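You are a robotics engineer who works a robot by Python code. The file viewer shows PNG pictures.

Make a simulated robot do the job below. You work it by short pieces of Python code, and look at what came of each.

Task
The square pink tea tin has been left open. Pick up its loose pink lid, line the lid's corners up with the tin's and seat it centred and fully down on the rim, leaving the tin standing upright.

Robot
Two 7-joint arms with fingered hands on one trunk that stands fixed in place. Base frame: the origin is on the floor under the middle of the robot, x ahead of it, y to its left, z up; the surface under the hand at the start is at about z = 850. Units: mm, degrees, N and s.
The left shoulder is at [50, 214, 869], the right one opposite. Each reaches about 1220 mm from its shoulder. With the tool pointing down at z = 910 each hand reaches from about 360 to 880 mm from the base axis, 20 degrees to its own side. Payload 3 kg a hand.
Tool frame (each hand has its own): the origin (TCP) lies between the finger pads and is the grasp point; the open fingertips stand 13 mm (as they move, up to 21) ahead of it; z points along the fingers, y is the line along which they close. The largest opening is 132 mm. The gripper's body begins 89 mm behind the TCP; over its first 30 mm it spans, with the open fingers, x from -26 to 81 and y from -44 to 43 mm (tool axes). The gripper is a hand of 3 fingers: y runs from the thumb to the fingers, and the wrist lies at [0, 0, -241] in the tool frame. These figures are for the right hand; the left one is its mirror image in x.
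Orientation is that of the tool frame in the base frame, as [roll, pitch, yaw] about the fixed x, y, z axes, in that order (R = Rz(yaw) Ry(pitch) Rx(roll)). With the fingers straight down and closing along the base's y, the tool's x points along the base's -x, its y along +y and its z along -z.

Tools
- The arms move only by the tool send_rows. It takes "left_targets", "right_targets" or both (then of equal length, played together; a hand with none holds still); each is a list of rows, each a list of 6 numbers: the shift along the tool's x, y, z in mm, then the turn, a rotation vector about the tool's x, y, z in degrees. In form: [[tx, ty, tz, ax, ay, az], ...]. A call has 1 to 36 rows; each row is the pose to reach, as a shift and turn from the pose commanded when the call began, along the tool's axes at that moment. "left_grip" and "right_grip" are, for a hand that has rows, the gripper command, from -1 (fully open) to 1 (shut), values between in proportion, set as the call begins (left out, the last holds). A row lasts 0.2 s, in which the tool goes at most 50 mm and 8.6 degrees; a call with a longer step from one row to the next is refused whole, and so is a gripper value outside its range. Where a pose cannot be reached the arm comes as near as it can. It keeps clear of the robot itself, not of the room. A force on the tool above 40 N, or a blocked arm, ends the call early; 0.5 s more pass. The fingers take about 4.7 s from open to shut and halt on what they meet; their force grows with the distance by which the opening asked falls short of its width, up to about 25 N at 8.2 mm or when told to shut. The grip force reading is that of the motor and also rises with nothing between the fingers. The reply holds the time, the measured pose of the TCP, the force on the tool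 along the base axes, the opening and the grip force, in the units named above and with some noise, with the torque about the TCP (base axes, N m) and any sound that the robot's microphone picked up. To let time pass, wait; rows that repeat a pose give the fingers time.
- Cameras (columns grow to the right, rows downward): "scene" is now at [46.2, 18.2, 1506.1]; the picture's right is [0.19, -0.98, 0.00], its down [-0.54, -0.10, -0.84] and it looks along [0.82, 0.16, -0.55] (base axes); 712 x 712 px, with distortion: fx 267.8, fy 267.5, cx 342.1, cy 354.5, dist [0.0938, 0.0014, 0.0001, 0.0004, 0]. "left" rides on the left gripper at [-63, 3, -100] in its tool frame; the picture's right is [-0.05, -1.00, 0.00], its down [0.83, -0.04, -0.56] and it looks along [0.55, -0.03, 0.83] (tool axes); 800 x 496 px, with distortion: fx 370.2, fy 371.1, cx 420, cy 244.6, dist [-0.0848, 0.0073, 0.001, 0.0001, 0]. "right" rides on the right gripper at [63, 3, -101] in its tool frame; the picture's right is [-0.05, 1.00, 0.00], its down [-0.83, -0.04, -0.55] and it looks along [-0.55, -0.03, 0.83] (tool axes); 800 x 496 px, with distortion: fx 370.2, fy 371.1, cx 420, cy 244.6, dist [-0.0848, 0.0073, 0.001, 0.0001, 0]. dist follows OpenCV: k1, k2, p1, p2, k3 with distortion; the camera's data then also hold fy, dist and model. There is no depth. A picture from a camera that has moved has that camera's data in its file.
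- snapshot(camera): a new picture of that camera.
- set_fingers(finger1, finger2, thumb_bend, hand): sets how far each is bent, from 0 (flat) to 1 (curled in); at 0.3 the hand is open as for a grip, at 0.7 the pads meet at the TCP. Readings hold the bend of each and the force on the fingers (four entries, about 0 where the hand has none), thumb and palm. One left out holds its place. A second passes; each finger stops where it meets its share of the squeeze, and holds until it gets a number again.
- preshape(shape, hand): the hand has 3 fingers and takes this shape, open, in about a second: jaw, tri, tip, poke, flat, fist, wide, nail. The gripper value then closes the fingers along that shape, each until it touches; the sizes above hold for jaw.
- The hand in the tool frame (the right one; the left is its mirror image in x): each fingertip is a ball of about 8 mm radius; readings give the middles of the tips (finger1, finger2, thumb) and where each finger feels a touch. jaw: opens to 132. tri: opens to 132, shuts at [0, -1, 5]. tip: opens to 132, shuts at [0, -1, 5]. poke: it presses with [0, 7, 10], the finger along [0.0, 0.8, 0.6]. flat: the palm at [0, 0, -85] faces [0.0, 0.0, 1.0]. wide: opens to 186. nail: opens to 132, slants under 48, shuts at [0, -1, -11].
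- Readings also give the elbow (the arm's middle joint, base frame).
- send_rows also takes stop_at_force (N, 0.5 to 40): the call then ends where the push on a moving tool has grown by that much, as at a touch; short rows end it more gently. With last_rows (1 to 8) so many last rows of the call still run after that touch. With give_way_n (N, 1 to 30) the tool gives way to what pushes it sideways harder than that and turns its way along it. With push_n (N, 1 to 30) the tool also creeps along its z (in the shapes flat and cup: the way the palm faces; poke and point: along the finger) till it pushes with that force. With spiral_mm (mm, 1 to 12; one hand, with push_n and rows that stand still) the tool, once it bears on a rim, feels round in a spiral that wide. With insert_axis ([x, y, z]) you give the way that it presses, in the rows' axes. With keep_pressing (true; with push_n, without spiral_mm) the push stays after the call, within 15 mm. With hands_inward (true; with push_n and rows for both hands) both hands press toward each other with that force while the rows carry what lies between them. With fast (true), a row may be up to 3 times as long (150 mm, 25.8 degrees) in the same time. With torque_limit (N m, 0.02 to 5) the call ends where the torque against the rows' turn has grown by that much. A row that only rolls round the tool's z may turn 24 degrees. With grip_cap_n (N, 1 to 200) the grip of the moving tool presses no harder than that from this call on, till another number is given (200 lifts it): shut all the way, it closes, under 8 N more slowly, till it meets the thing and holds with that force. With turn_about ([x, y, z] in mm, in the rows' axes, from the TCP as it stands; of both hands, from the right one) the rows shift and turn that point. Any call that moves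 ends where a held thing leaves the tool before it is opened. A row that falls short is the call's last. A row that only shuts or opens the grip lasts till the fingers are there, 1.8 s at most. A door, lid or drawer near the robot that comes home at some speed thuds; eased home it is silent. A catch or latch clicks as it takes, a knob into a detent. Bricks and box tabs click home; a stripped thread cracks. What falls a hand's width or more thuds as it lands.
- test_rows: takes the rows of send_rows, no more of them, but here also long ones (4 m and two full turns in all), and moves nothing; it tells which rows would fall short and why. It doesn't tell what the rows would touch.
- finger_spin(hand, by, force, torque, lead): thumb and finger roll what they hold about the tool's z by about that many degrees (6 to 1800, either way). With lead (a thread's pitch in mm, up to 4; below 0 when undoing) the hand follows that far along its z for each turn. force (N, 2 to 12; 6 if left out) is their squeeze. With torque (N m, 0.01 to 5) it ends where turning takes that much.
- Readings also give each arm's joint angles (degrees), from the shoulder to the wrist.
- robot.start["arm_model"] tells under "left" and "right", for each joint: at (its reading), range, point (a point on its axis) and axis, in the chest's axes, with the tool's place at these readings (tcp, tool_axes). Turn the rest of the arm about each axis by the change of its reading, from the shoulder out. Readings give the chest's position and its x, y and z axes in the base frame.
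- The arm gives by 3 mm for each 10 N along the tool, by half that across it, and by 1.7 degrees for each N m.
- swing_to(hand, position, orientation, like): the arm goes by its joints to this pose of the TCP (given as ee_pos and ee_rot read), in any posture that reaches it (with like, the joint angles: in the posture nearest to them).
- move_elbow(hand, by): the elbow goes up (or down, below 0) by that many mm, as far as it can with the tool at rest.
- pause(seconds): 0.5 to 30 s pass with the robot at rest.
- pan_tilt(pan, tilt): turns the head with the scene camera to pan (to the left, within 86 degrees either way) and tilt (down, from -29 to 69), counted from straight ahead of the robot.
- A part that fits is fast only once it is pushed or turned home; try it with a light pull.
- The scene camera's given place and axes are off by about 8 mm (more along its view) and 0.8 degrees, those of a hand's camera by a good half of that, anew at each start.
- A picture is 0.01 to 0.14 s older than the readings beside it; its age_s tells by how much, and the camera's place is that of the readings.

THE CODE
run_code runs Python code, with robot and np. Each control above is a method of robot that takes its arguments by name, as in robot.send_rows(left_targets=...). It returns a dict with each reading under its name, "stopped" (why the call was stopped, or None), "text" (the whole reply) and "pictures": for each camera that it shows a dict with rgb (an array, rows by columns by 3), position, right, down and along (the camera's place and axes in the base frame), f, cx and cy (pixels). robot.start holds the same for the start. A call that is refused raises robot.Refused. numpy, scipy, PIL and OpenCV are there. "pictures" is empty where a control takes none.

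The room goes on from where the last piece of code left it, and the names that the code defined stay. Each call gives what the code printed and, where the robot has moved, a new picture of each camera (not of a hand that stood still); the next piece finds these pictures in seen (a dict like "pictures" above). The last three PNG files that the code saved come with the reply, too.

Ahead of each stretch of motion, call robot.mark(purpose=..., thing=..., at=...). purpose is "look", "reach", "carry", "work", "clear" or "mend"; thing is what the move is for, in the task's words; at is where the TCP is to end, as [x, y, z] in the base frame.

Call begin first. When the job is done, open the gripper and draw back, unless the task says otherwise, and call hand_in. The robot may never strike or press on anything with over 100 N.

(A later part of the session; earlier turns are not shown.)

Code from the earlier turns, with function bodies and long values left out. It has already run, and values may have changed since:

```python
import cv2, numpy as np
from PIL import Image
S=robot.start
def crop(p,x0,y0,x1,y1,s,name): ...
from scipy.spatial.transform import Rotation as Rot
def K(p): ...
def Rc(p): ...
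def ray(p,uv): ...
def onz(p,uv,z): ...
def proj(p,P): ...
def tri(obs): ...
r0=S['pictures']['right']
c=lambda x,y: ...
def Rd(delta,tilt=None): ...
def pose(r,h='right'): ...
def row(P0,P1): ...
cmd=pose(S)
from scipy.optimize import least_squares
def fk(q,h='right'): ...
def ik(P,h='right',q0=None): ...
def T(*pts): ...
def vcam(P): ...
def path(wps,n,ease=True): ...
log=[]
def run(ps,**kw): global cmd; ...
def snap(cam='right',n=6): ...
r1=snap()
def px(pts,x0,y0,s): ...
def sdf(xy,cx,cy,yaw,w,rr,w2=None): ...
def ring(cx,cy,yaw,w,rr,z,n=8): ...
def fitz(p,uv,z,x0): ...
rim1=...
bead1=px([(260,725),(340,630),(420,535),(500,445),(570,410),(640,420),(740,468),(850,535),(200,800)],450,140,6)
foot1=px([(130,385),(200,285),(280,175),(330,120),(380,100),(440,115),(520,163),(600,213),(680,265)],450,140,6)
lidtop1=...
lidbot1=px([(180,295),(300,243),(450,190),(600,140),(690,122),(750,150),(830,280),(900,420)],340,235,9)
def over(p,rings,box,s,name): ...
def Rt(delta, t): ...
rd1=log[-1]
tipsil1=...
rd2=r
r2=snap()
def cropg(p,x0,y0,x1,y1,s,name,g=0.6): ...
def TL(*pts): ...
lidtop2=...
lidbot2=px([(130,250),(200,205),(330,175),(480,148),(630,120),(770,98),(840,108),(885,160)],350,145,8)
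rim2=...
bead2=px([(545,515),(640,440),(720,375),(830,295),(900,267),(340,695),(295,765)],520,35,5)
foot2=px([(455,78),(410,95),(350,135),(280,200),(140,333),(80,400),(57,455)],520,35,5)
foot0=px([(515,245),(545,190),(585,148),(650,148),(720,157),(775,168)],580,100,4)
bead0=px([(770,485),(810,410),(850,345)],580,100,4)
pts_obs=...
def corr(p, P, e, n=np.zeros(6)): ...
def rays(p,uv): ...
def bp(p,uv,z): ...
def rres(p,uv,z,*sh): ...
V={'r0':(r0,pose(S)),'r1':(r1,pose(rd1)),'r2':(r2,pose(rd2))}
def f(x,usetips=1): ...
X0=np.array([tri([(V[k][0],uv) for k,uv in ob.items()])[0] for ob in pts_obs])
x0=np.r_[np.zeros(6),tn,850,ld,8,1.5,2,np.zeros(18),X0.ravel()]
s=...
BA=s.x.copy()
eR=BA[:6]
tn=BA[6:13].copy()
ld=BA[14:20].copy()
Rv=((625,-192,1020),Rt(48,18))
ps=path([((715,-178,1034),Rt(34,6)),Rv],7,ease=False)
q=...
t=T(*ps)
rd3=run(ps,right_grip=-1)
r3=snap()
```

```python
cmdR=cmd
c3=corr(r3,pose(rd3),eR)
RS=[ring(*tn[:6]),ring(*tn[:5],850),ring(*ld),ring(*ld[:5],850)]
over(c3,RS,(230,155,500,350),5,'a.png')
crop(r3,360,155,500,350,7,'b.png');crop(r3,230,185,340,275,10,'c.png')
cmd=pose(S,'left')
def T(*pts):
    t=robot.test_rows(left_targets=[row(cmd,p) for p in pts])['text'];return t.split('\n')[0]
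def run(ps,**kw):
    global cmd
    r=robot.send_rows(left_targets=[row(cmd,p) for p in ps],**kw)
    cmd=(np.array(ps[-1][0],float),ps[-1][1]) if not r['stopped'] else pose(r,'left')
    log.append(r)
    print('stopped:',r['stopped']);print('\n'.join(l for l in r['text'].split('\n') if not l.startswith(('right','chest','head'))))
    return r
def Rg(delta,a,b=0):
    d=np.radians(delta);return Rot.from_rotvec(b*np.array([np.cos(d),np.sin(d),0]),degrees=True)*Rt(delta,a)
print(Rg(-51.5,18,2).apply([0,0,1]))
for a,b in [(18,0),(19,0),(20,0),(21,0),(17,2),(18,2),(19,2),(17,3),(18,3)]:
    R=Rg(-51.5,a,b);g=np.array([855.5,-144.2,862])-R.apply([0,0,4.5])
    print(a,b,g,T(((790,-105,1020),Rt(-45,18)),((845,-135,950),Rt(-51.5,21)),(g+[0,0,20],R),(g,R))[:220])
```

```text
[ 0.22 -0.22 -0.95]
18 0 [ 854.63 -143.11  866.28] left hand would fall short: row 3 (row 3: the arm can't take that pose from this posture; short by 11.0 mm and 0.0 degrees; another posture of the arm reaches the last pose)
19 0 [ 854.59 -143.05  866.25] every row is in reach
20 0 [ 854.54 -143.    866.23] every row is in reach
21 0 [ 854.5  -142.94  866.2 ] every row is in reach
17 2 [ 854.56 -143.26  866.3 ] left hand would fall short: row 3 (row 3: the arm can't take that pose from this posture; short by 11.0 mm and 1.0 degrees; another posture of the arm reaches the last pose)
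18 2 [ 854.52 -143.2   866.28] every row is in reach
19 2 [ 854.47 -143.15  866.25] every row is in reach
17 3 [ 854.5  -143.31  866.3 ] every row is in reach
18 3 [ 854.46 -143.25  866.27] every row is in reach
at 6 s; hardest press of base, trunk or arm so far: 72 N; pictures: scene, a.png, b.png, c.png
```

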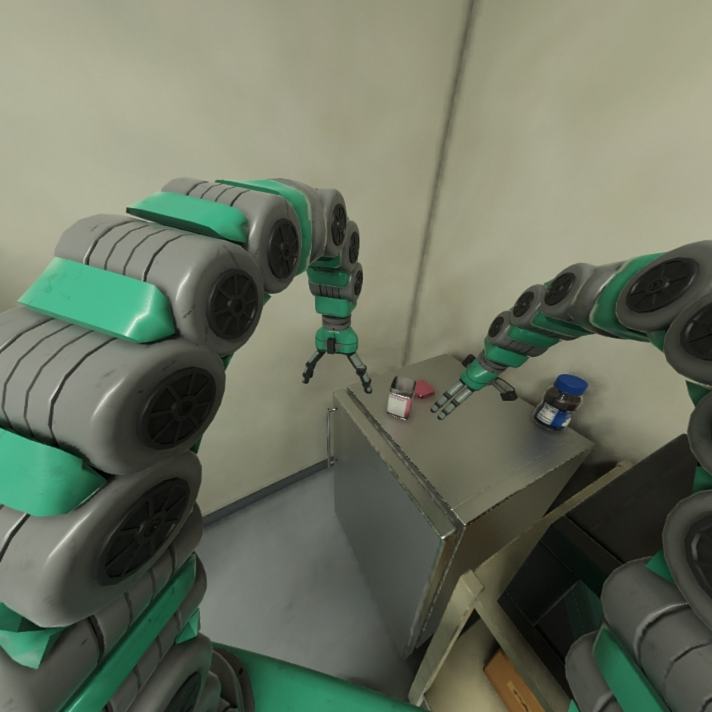

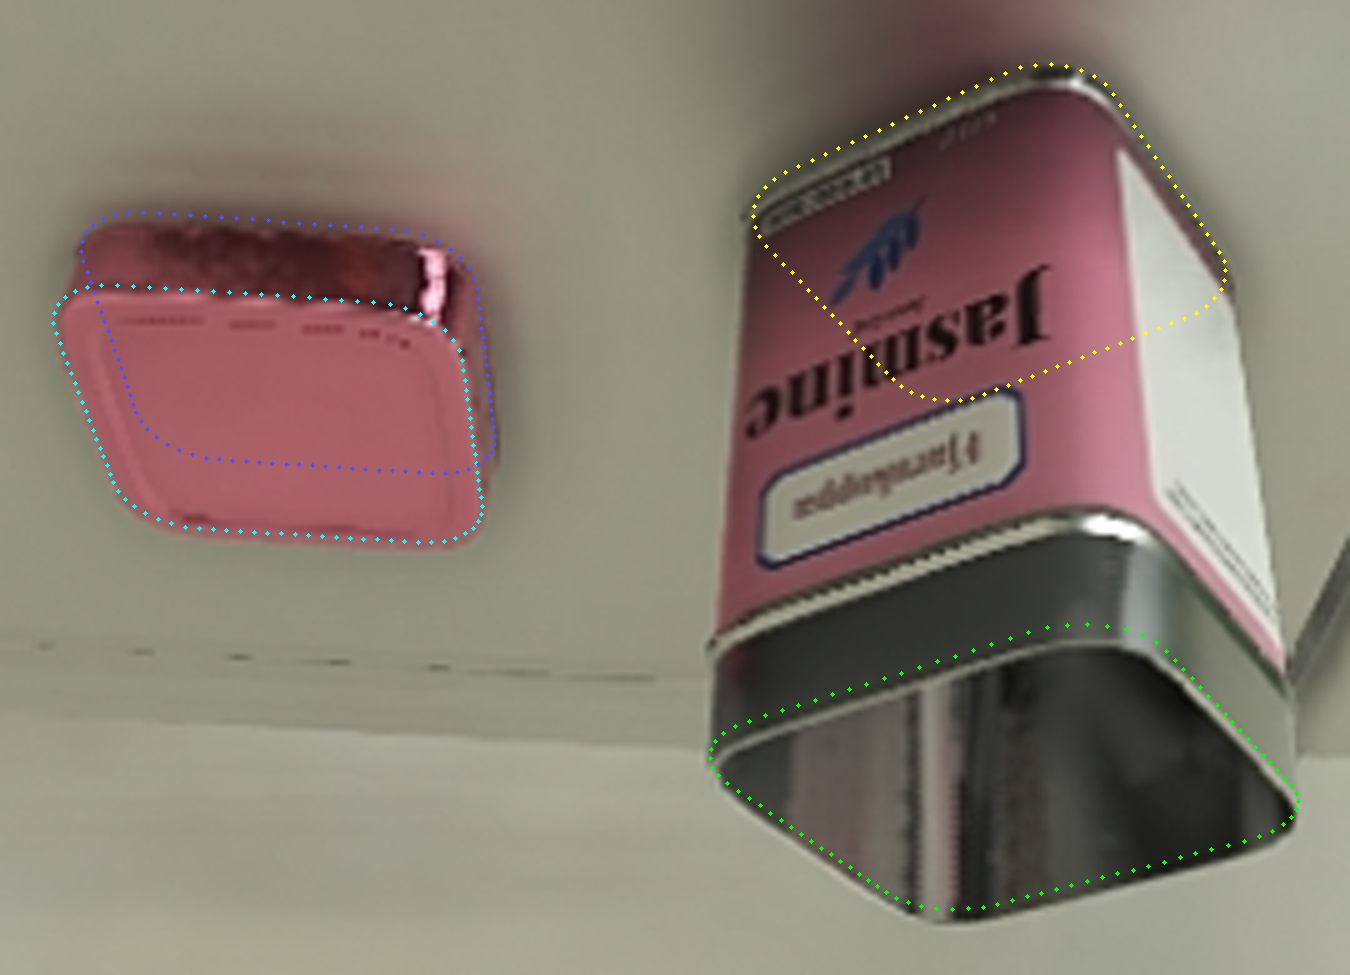

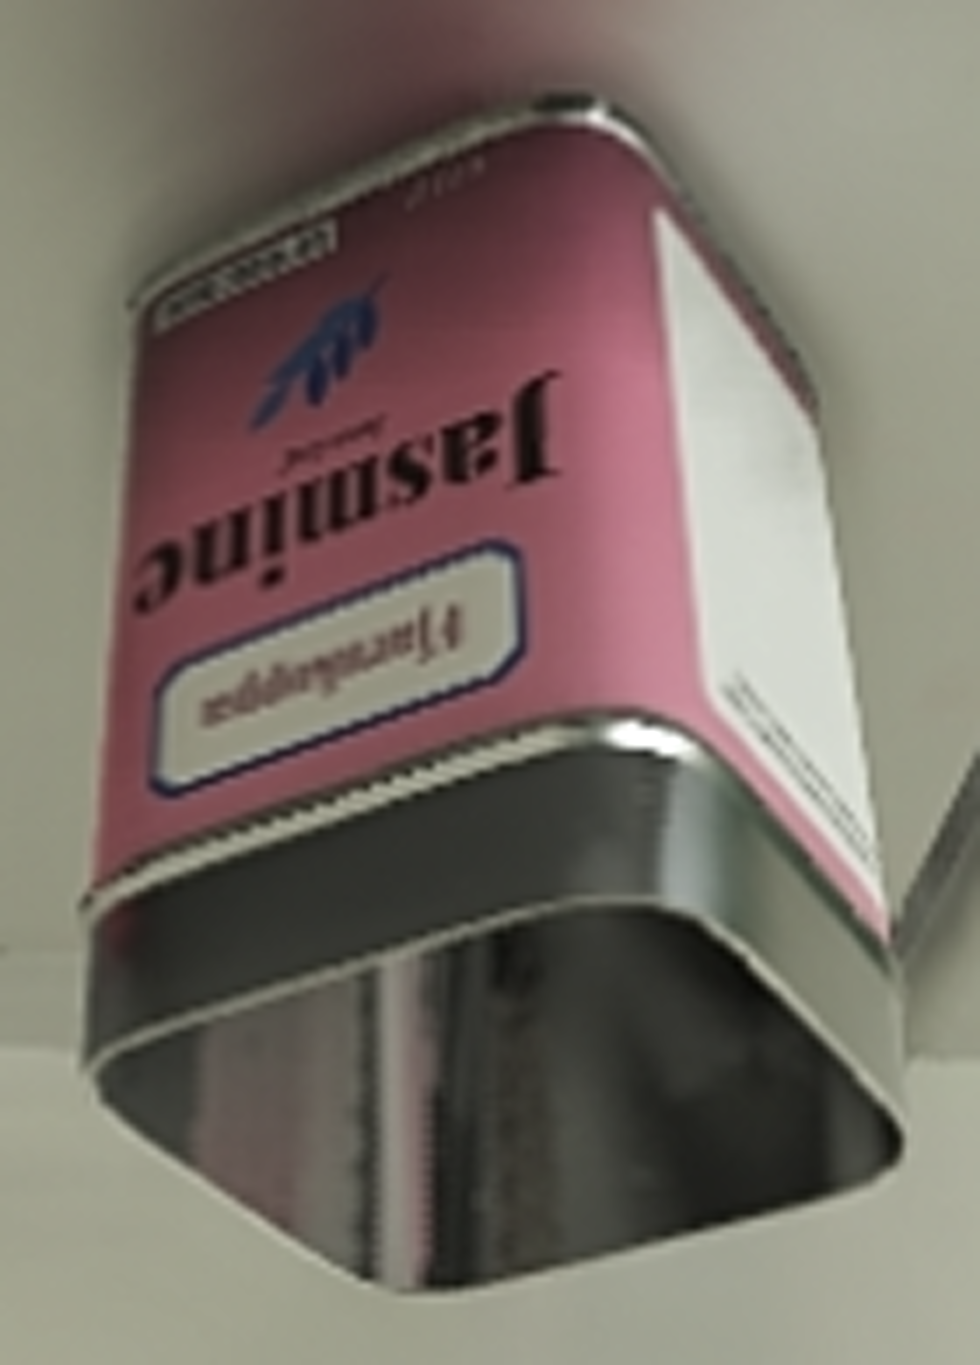

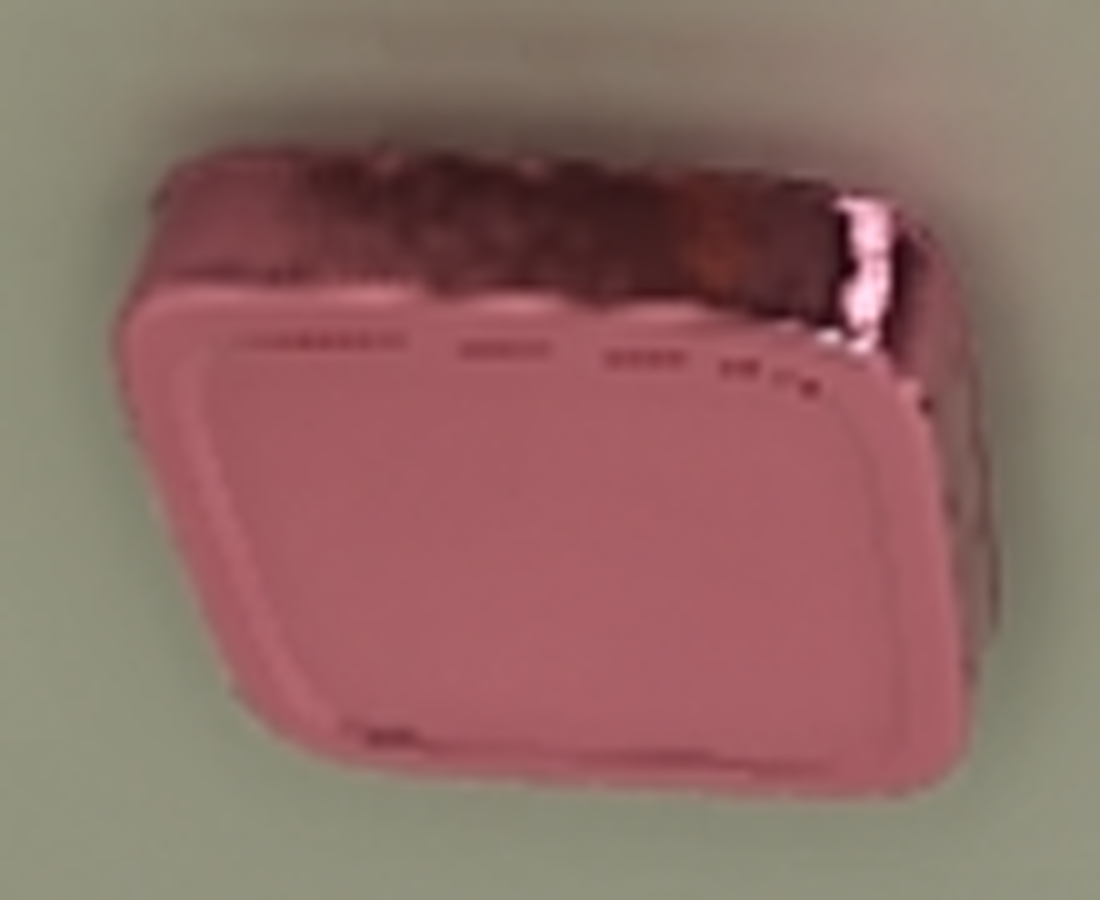

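```python
L1=((800,-110,1020),Rt(-46,20))
ps=path([((690,-20,1055),Rt(-30,11)),L1],12)
t=T(*ps);print(t);assert t.startswith('every')
robot.mark(purpose='reach',thing='pink lid',at=[800,-110,1020])
ld1=run(ps,left_grip=-0.55)
l1=snap('left')
```

```text
every row is in reach
stopped: None
t: 9.3
left_ee_pos: [798.1, -111.4, 1021.1]
left_ee_rot: [-179.9, 19.7, 134.0]
left_force: [0.1, 0.7, 0.1]
left_moment: [0.0, -0.04, 0.0]
left_width: 101.5
left_grasp_force: 0.0
left_shape: jaw
left_bend: [0.39, 0.39, 0.39]
left_finger forces: [0.0, 0.0, 0.1, 0.1, 0.0, 0.0]
left_fingertips: [[-11.9, 59.0, 5.5], [11.6, 58.7, 5.4], [0.0, -60.3, 3.8]]
left_joint angles: [-17.8, 19.4, -1.4, 4.7, 10.0, 28.3, 65.1]
left_elbow: [500.9, 54.1, 1291.7]
left joints allow a turn about the tool's z of: [250.0, -110.0]
hardest press of base, trunk or arm so far: 72 N
stops so far: 2
pos sd [0. 0. 0.]
at 9 s; hardest press of base, trunk or arm so far: 72 N; pictures: scene, left
```

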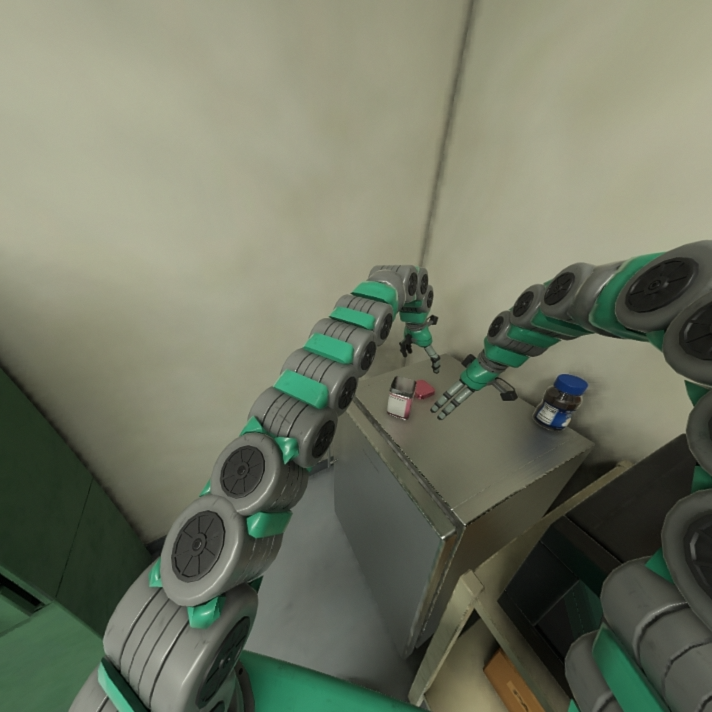

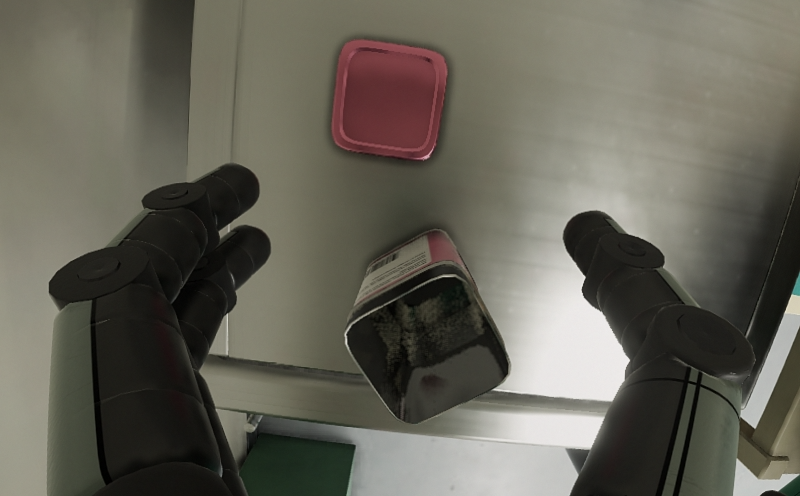

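```python
r4=snap('right')
crop(l1,320,28,460,172,7,'a.png');crop(l1,335,220,520,432,6,'b.png')
A=cv2.resize(l1['rgb'][150:280,190:290],None,fx=7,fy=7,interpolation=cv2.INTER_CUBIC);B=cv2.resize(l1['rgb'][150:280,545:645],None,fx=7,fy=7,interpolation=cv2.INTER_CUBIC)
Image.fromarray(np.hstack([A,B])).save('c.png')
print(pose(ld1),ld1['right_ee_rot'])
```

```text
pos sd [0. 0. 0.]
(array([ 624.1, -193.7, 1021.1]), Rotation.from_matrix(array([[-0.64, -0.74,  0.21],
                            [-0.71,  0.67,  0.22],
                            [-0.3 , -0.  , -0.95]]))) [-179.7, 17.7, -131.9]
at 9 s; hardest press of base, trunk or arm so far: 72 N; pictures: a.png, b.png, c.png
```

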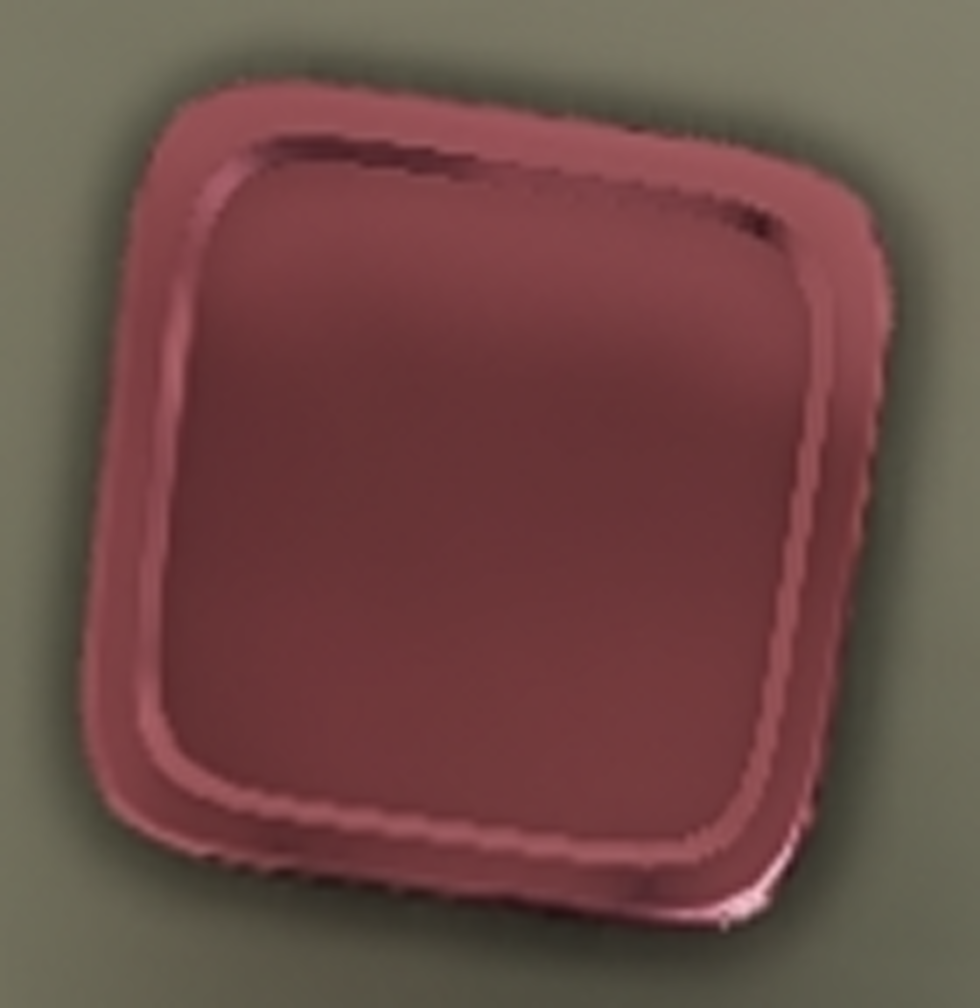

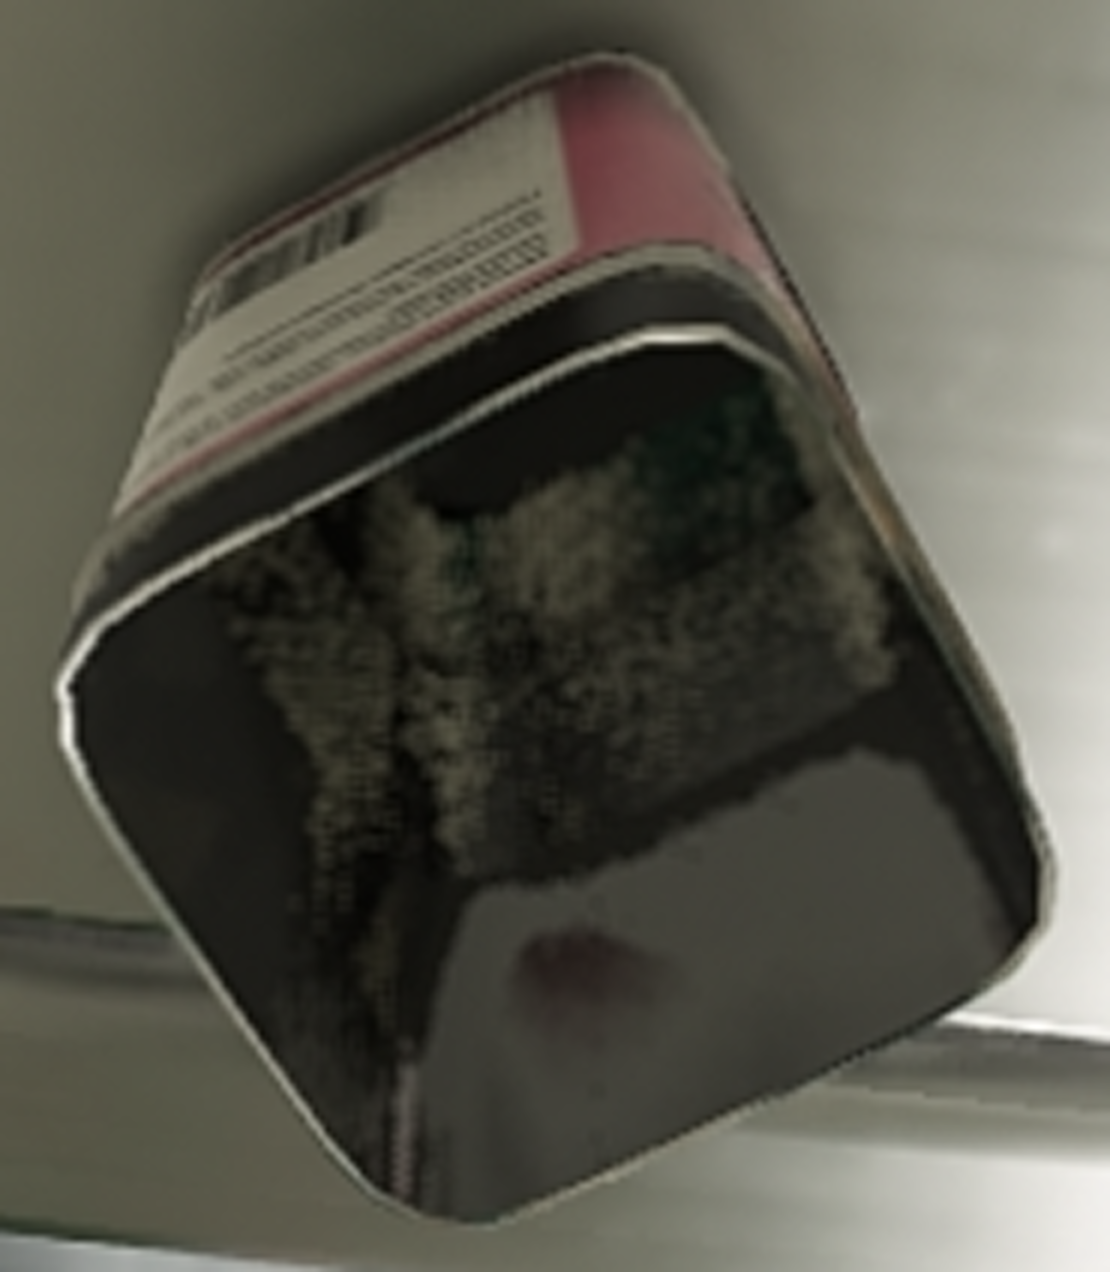

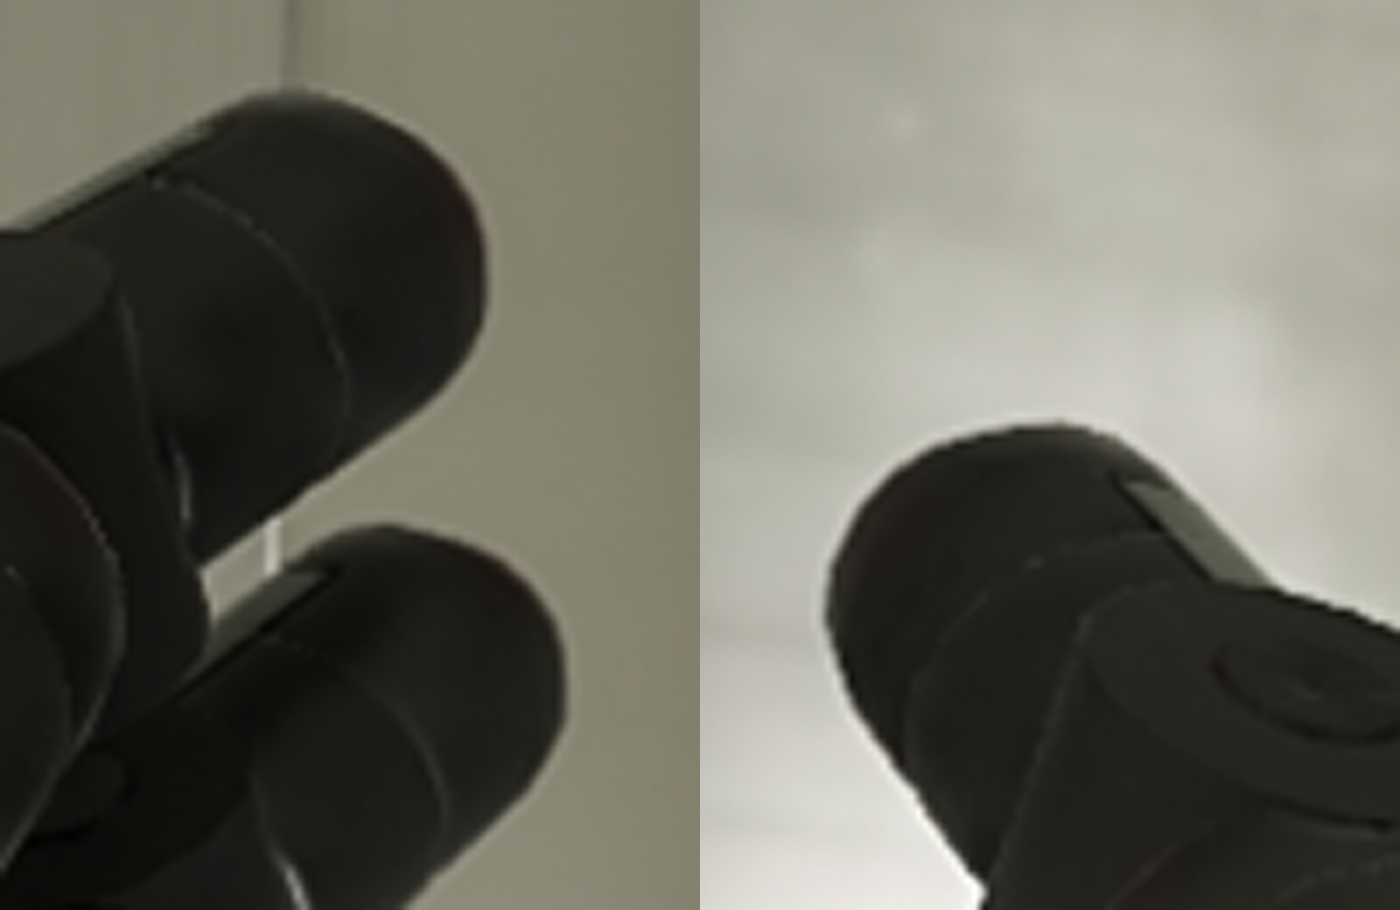

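```python
rim3=px([(170,1030),(300,988),(440,940),(540,908),(620,897),(700,917),(770,975),(850,1065),(903,1135),(880,1180),(780,1213),(650,1247),(520,1280),(425,1297),(350,1278),(260,1220),(160,1150),(95,1098),(88,1070),(120,1048)],360,155,7)
bead3=px([(110,890),(200,850),(320,808),(440,768),(560,730),(640,725),(720,765),(800,860),(870,940)],360,155,7)
foot3=px([(160,280),(260,225),(370,175),(480,125),(565,103),(620,125),(700,215),(790,350)],360,155,7)
lidtop3=px([(200,288),(380,288),(520,297),(660,306),(790,325),(880,358),(925,420),(945,520),(962,650),(965,750),(925,792),(820,799),(650,792),(480,782),(340,768),(250,710),(195,580),(145,450),(117,340)],230,185,10)
lidbot3=px([(200,158),(300,148),(450,153),(600,162),(760,174),(870,195),(940,245),(972,350),(995,540)],230,185,10)
for ob,u in zip(pts_obs,[(487,543),(522,652),(178,666),(170,798)]): pass
lidtopL1=px([(300,80),(450,98),(600,123),(740,148),(830,178),(880,235),(892,320),(870,480),(845,630),(820,770),(790,870),(730,918),(620,915),(470,895),(320,875),(190,855),(112,810),(82,720),(90,570),(110,400),(130,240),(165,130),(225,87)],320,28,7)
rimL1=px([(180,565),(320,492),(460,417),(580,352),(650,328),(725,326),(790,365),(850,470),(930,610),(1000,745),(1047,870),(1040,935),(990,990),(870,1053),(740,1115),(610,1177),(500,1222),(430,1224),(365,1195),(280,1085),(190,950),(110,825),(60,740),(58,680),(90,622)],335,220,6)
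beadL1=px([(130,530),(250,450),(400,365),(540,290),(640,253),(710,255)],335,220,6)
footL1=px([(230,248),(330,185),(450,122),(560,68),(620,55),(675,90)],335,220,6)
tipsilL=[px([(260,95),(310,90),(370,112),(430,155),(472,205),(488,275),(472,345),(440,388)],190,150,7),
 px([(345,532),(400,526),(470,548),(530,588),(560,640),(567,705),(545,765)],190,150,7),
 px([(420,440),(360,421),(280,430),(210,465),(155,520),(125,600),(140,680),(170,735)],545,150,7)]
V={'r0':(r0,pose(S)),'r1':(r1,pose(rd1)),'r2':(r2,pose(rd2)),'r3':(r3,pose(rd3)),'l1':(l1,pose(ld1,'left'))}
OB={'rim':{'r1':rim1,'r2':rim2,'r3':rim3,'l1':rimL1},'bead':{'r0':bead0,'r1':bead1,'r2':bead2,'r3':bead3,'l1':beadL1},'foot':{'r0':foot0,'r1':foot1,'r2':foot2,'r3':foot3,'l1':footL1},
 'lt':{'r1':lidtop1,'r2':lidtop2,'r3':lidtop3,'l1':lidtopL1},'lb':{'r1':lidbot1,'r2':lidbot2,'r3':lidbot3}}
def cams(x):
    N=x[29:].reshape(-1,6);return {k:corr(*V[k],x[:6] if k[0]=='r' else x[23:29],N[i]) for i,k in enumerate(V)}
def f(x,usetips=1):
    e=x[:6];tx,ty,tyaw,tw,tr,zt,zb,z0,lx,ly,lyaw,lw,lr,lz,rad,db,df=x[6:23];eL=x[23:29];N=x[29:].reshape(-1,6)
    C=cams(x)
    o=[e[:3]/5,e[3:]/.5,eL[:3]/5,eL[3:]/.5,N[:,:3].ravel()/.7,N[:,3:].ravel()/.15,[(rad-8.3)/.5,(db-1.5)/1,(df-2)/1]]
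    for k,uv in OB['rim'].items():o.append(rres(C[k],uv,zt,tx,ty,tyaw,tw,tr)/.6)
    for k,uv in OB['bead'].items():o.append(rres(C[k],uv,zb,tx,ty,tyaw,tw+db,tr+db/2)/.8)
    for k,uv in OB['foot'].items():o.append(rres(C[k],uv,z0+2,tx,ty,tyaw,tw+df,tr+df/2)/.8)
    for k,uv in OB['lt'].items():o.append(rres(C[k],uv,lz,lx,ly,lyaw,lw,lr)/.6)
    for k,uv in OB['lb'].items():o.append(rres(C[k],uv,z0+.5,lx,ly,lyaw,lw+1,lr+.5)/.6)
    for k,ee,tp,SS in(('r1',e,[[12.3,74.2,4.8],[-12.3,74.2,4.8],[0,-75,3.9]],tipsil1),('l1',eL,[[-12,59,5.2],[12,58.8,5.2],[0,-60.2,3.9]],tipsilL)):
        P=V[k][1];c=corr(V[k][0],P,ee);tips=P[0]+P[1].apply(np.array(tp))
        for t,sil in zip(tips,SS):o.append(usetips*(np.linalg.norm(np.cross(t-c['position'],rays(c,sil)),axis=1)-rad)/1.2)
    return np.concatenate(o)
def solve(x0,uts=(0,1)):
  for ut in uts:
    s=least_squares(f,x0,args=(ut,));sd=np.sqrt(np.diag(np.linalg.inv(s.jac.T@s.jac)))
    print('rms',np.std(s.fun),'\neR',s.x[:6],sd[:6],'\neL',s.x[23:29],sd[23:29],'\ntin',s.x[6:14],sd[6:14],'\nlid',s.x[14:23],sd[14:23]);print(s.x[29:].reshape(-1,6))
  return s.x
BA=solve(np.r_[BA[:23],np.zeros(6+6*len(V))])
g=lambda p:cv2.cvtColor(p['rgb'],cv2.COLOR_RGB2GRAY).astype(np.float32)[150:290,230:500]
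print('shift r3->r4',cv2.phaseCorrelate(g(r3),g(r4)))
Image.fromarray(r4['rgb']).save('a.png')
```

```text
rms 0.7036677454853761 
eR [-6.11 -0.66  4.32 -0.1   0.11  0.35] [1.44 1.88 3.09 0.12 0.13 0.23] 
eL [ 0.19 -1.15 -1.66  0.21 -0.74  0.35] [2.74 1.98 2.71 0.22 0.2  0.3 ] 
tin [735.68 -66.29 -14.92  72.3   13.53 963.49 944.86 850.11] [1.71 1.94 0.29 0.46 0.28 2.94 2.95 3.02] 
lid [ 853.8  -145.17   38.07   75.33   14.47  868.42    8.3     1.55    1.59] [2.02 2.01 0.32 0.49 0.36 3.01 0.5  0.4  0.42]
[[ 0.26 -0.16  0.1  -0.02 -0.03 -0.09]
 [-0.12 -0.7   0.71  0.2   0.01  0.11]
 [-0.18  0.58 -0.23 -0.15  0.02 -0.1 ]
 [ 0.06  0.28 -0.62 -0.04 -0.04  0.02]
 [-0.03 -0.01  0.03 -0.05 -0.04 -0.04]]
rms 0.7267005495215139 
eR [-6.97 -1.07  4.97 -0.11  0.1   0.17] [0.46 0.55 0.82 0.11 0.13 0.16] 
eL [ 0.3   0.69 -0.96  0.15 -0.73  0.27] [0.61 0.74 0.95 0.21 0.2  0.22] 
tin [736.56 -65.32 -14.75  72.52  13.58 962.45 943.79 848.82] [0.56 0.7  0.24 0.3  0.27 0.99 1.08 1.34] 
lid [ 855.21 -144.11   38.23   75.53   14.51  867.17    8.57    1.58    1.61] [0.84 0.7  0.28 0.35 0.36 1.31 0.29 0.4  0.41]
[[ 0.37 -0.14  0.17 -0.   -0.06 -0.11]
 [-0.2  -0.44  0.85  0.2   0.02  0.11]
 [ 0.07  0.92 -0.27 -0.14  0.03 -0.12]
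 [-0.03 -0.07 -0.94 -0.05 -0.   -0.01]
 [-0.21 -0.27  0.19 -0.06 -0.04  0.  ]]
shift r3->r4 ((-0.629014454288324, 1.080746883670642), 0.9162125628671528)
at 9 s; hardest press of base, trunk or arm so far: 72 N; pictures: a.png
```

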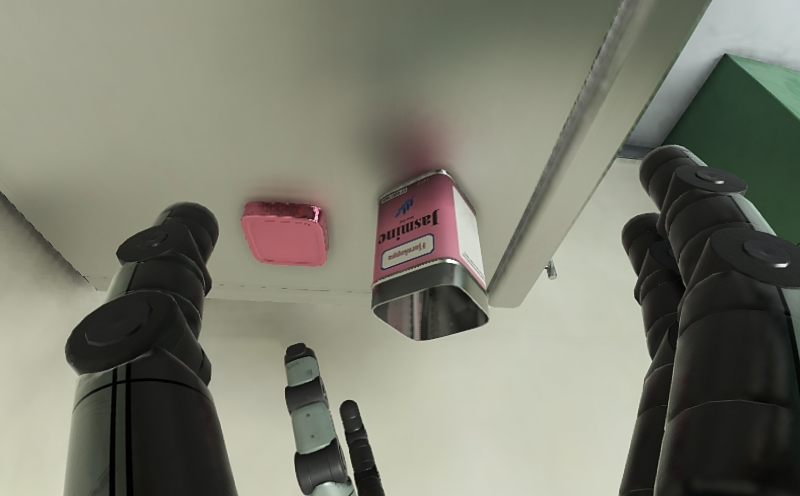

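```python
tn=BA[6:13].copy();ld=BA[14:20].copy();eR=BA[:6];eL=BA[23:29]
RG=Rg(-51.8,18,2);G=np.array([855.2,-144.1,860.3])-RG.apply([0,-.5,5])
handL=np.array([(x,y,z) for x in(-28,0,30) for y in np.linspace(-46,46,7) for z in(-85,-110,-138)]+[(x,s*y,z) for x in(-22,22) for s in(1,-1) for y in(45,65,84) for z in np.linspace(-85,13,6)]+[(45*np.cos(a),45*np.sin(a),z) for a in np.arange(0,6.3,.5) for z in(-140,-170)])
def clear(ps):
    out=[]
    for p in ps:
        H=p[0]+p[1].apply(handL);out.append(np.hypot(np.maximum(sdf(H,*tn[:5]),0),np.maximum(H[:,2]-963,0)).min())
    return np.array(out)
L2=(G+[0,0,24],Rg(-51.8,18.5,2))
ps=path([((843,-136,962),Rg(-51,20.5,1.5)),L2],8)
print(clear(ps+[(G,RG)]));assert clear(ps).min()>15
t=T(*ps,(G,RG));print(t);assert t.startswith('every')
robot.mark(purpose='reach',thing='pink lid',at=list(map(float,L2[0])))
ld2=run(ps,left_grip=-0.45);print(cmd[0],cmd[1].as_euler('xyz',degrees=True))
l2=snap('left');r5=snap('right')
crop(r5,200,160,400,340,5,'a.png')
```

```text
[40.88 40.92 46.36 49.08 48.51 38.41 32.65 31.55 25.86]
every row is in reach
stopped: None
t: 11.4
left_ee_pos: [850.1, -144.3, 888.5]
left_ee_rot: [178.1, 18.7, 127.4]
left_force: [0.9, -0.2, 0.0]
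left_moment: [-0.01, 0.01, 0.03]
left_width: 93.8
left_grasp_force: 0.2
left_shape: jaw
left_bend: [0.41, 0.41, 0.41]
left_finger forces: [0.0, 0.0, 0.0, 0.0, 0.0, 0.0]
left_fingertips: [[-12.1, 55.6, 5.2], [12.8, 55.9, 5.2], [0.4, -57.0, 4.4]]
left_joint angles: [-17.8, 27.1, -2.2, -1.8, 8.3, 29.6, 60.9]
left_elbow: [558.0, 23.3, 1147.3]
left joints allow a turn about the tool's z of: [230.0, -110.0]
hardest press of base, trunk or arm so far: 72 N
stops so far: 2
[ 854.51 -142.68  889.07] [177.89  18.49 127.53]
pos sd [0. 0. 0.]
pos sd [0. 0. 0.]
at 11 s; hardest press of base, trunk or arm so far: 72 N; pictures: scene, left, a.png
```

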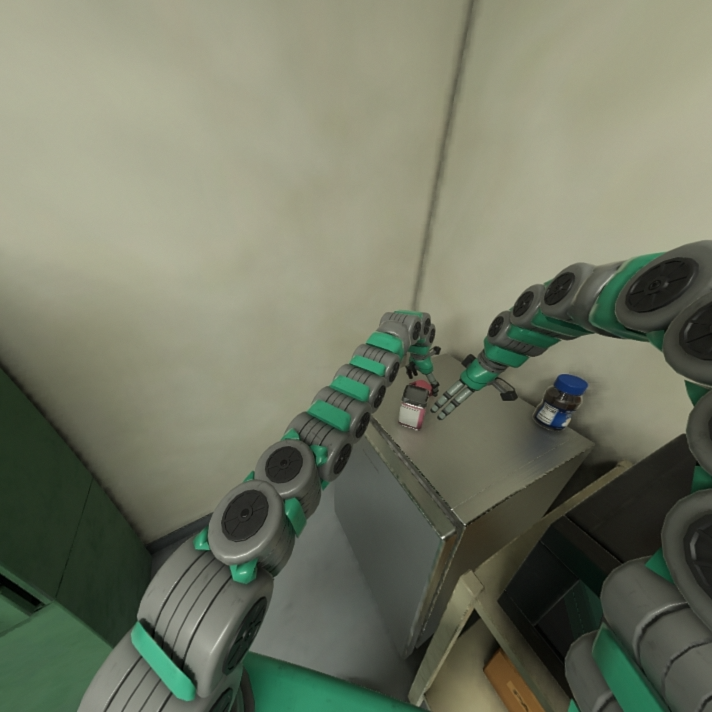

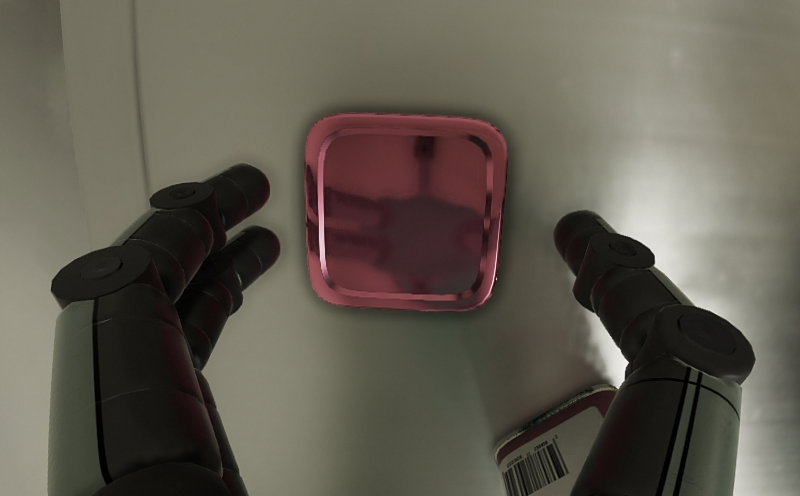

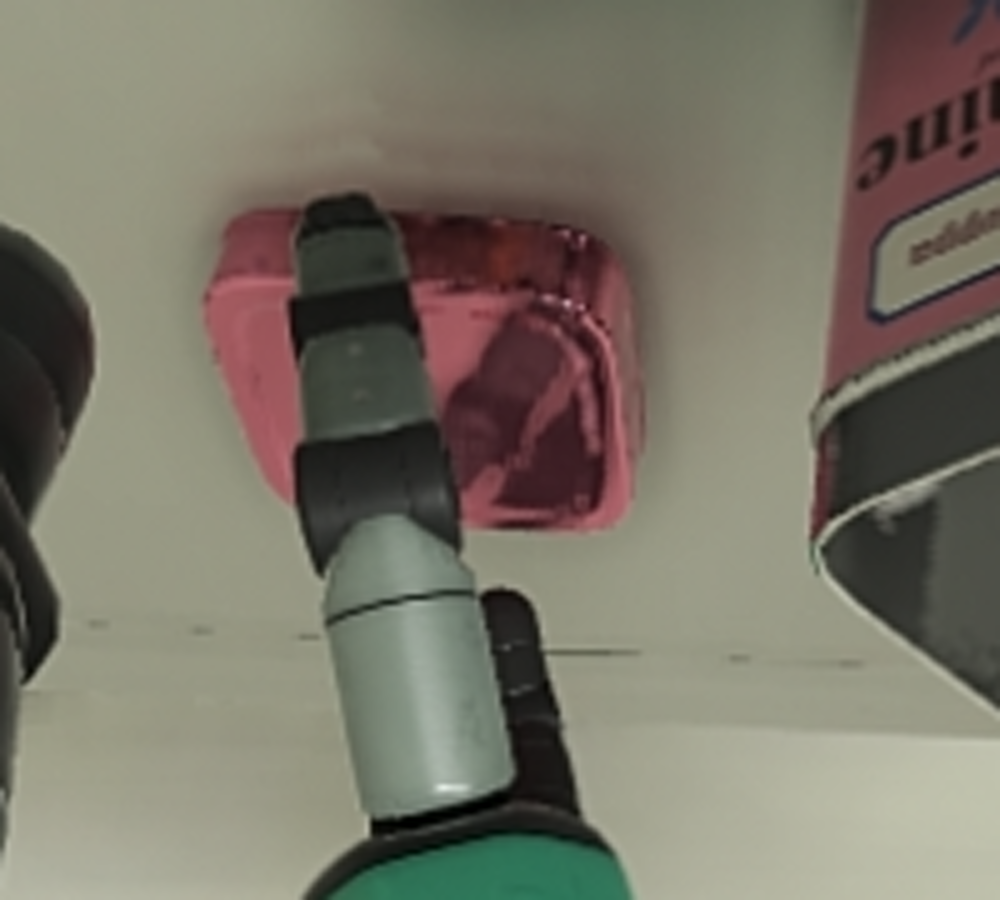

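```python
sc5=snap('scene')
Image.fromarray(r5['rgb'][::-1,::-1]).resize((1400,868),Image.BICUBIC).save('a.png')
crop(sc5,350,300,480,450,8,'b.png');crop(r5,350,110,540,360,5,'c.png')
print(ld2['text'])
```

```text
pos sd [0. 0. 0.]
t: 11.4
left_ee_pos: [850.1, -144.3, 888.5]
left_ee_rot: [178.1, 18.7, 127.4]
left_force: [0.9, -0.2, 0.0]
left_moment: [-0.01, 0.01, 0.03]
left_width: 93.8
left_grasp_force: 0.2
left_shape: jaw
left_bend: [0.41, 0.41, 0.41]
left_finger forces: [0.0, 0.0, 0.0, 0.0, 0.0, 0.0]
left_fingertips: [[-12.1, 55.6, 5.2], [12.8, 55.9, 5.2], [0.4, -57.0, 4.4]]
left_joint angles: [-17.8, 27.1, -2.2, -1.8, 8.3, 29.6, 60.9]
left_elbow: [558.0, 23.3, 1147.3]
right_ee_pos: [624.1, -193.7, 1021.1]
right_ee_rot: [-179.7, 17.7, -131.9]
right_force: [-0.6, -0.4, 0.6]
right_moment: [0.01, 0.01, -0.04]
right_width: 131.9
right_grasp_force: 0.0
right_shape: jaw
right_bend: [0.3, 0.3, 0.3]
right_finger forces: [0.0, 0.0, 0.1, 0.0, 0.0, 0.0]
right_fingertips: [[11.8, 74.4, 5.4], [-12.4, 73.8, 4.7], [-0.9, -74.7, 4.0]]
right_joint angles: [-1.9, 6.3, 7.5, 22.5, -0.2, 19.8, -142.4]
right_elbow: [341.3, -275.4, 1405.2]
left joints allow a turn about the tool's z of: [230.0, -110.0]
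chest position: [0.4, 1.1, 953.8]
chest axes: [[1.0, 0.0, 0.0], [0.0, 1.0, 0.0], [0.0, 0.0, 1.0]]
head pan, tilt: [10.7, 33.0]
hardest press of base, trunk or arm so far: 72 N
stops so far: 2
at 11 s; hardest press of base, trunk or arm so far: 72 N; pictures: a.png, b.png, c.png
```

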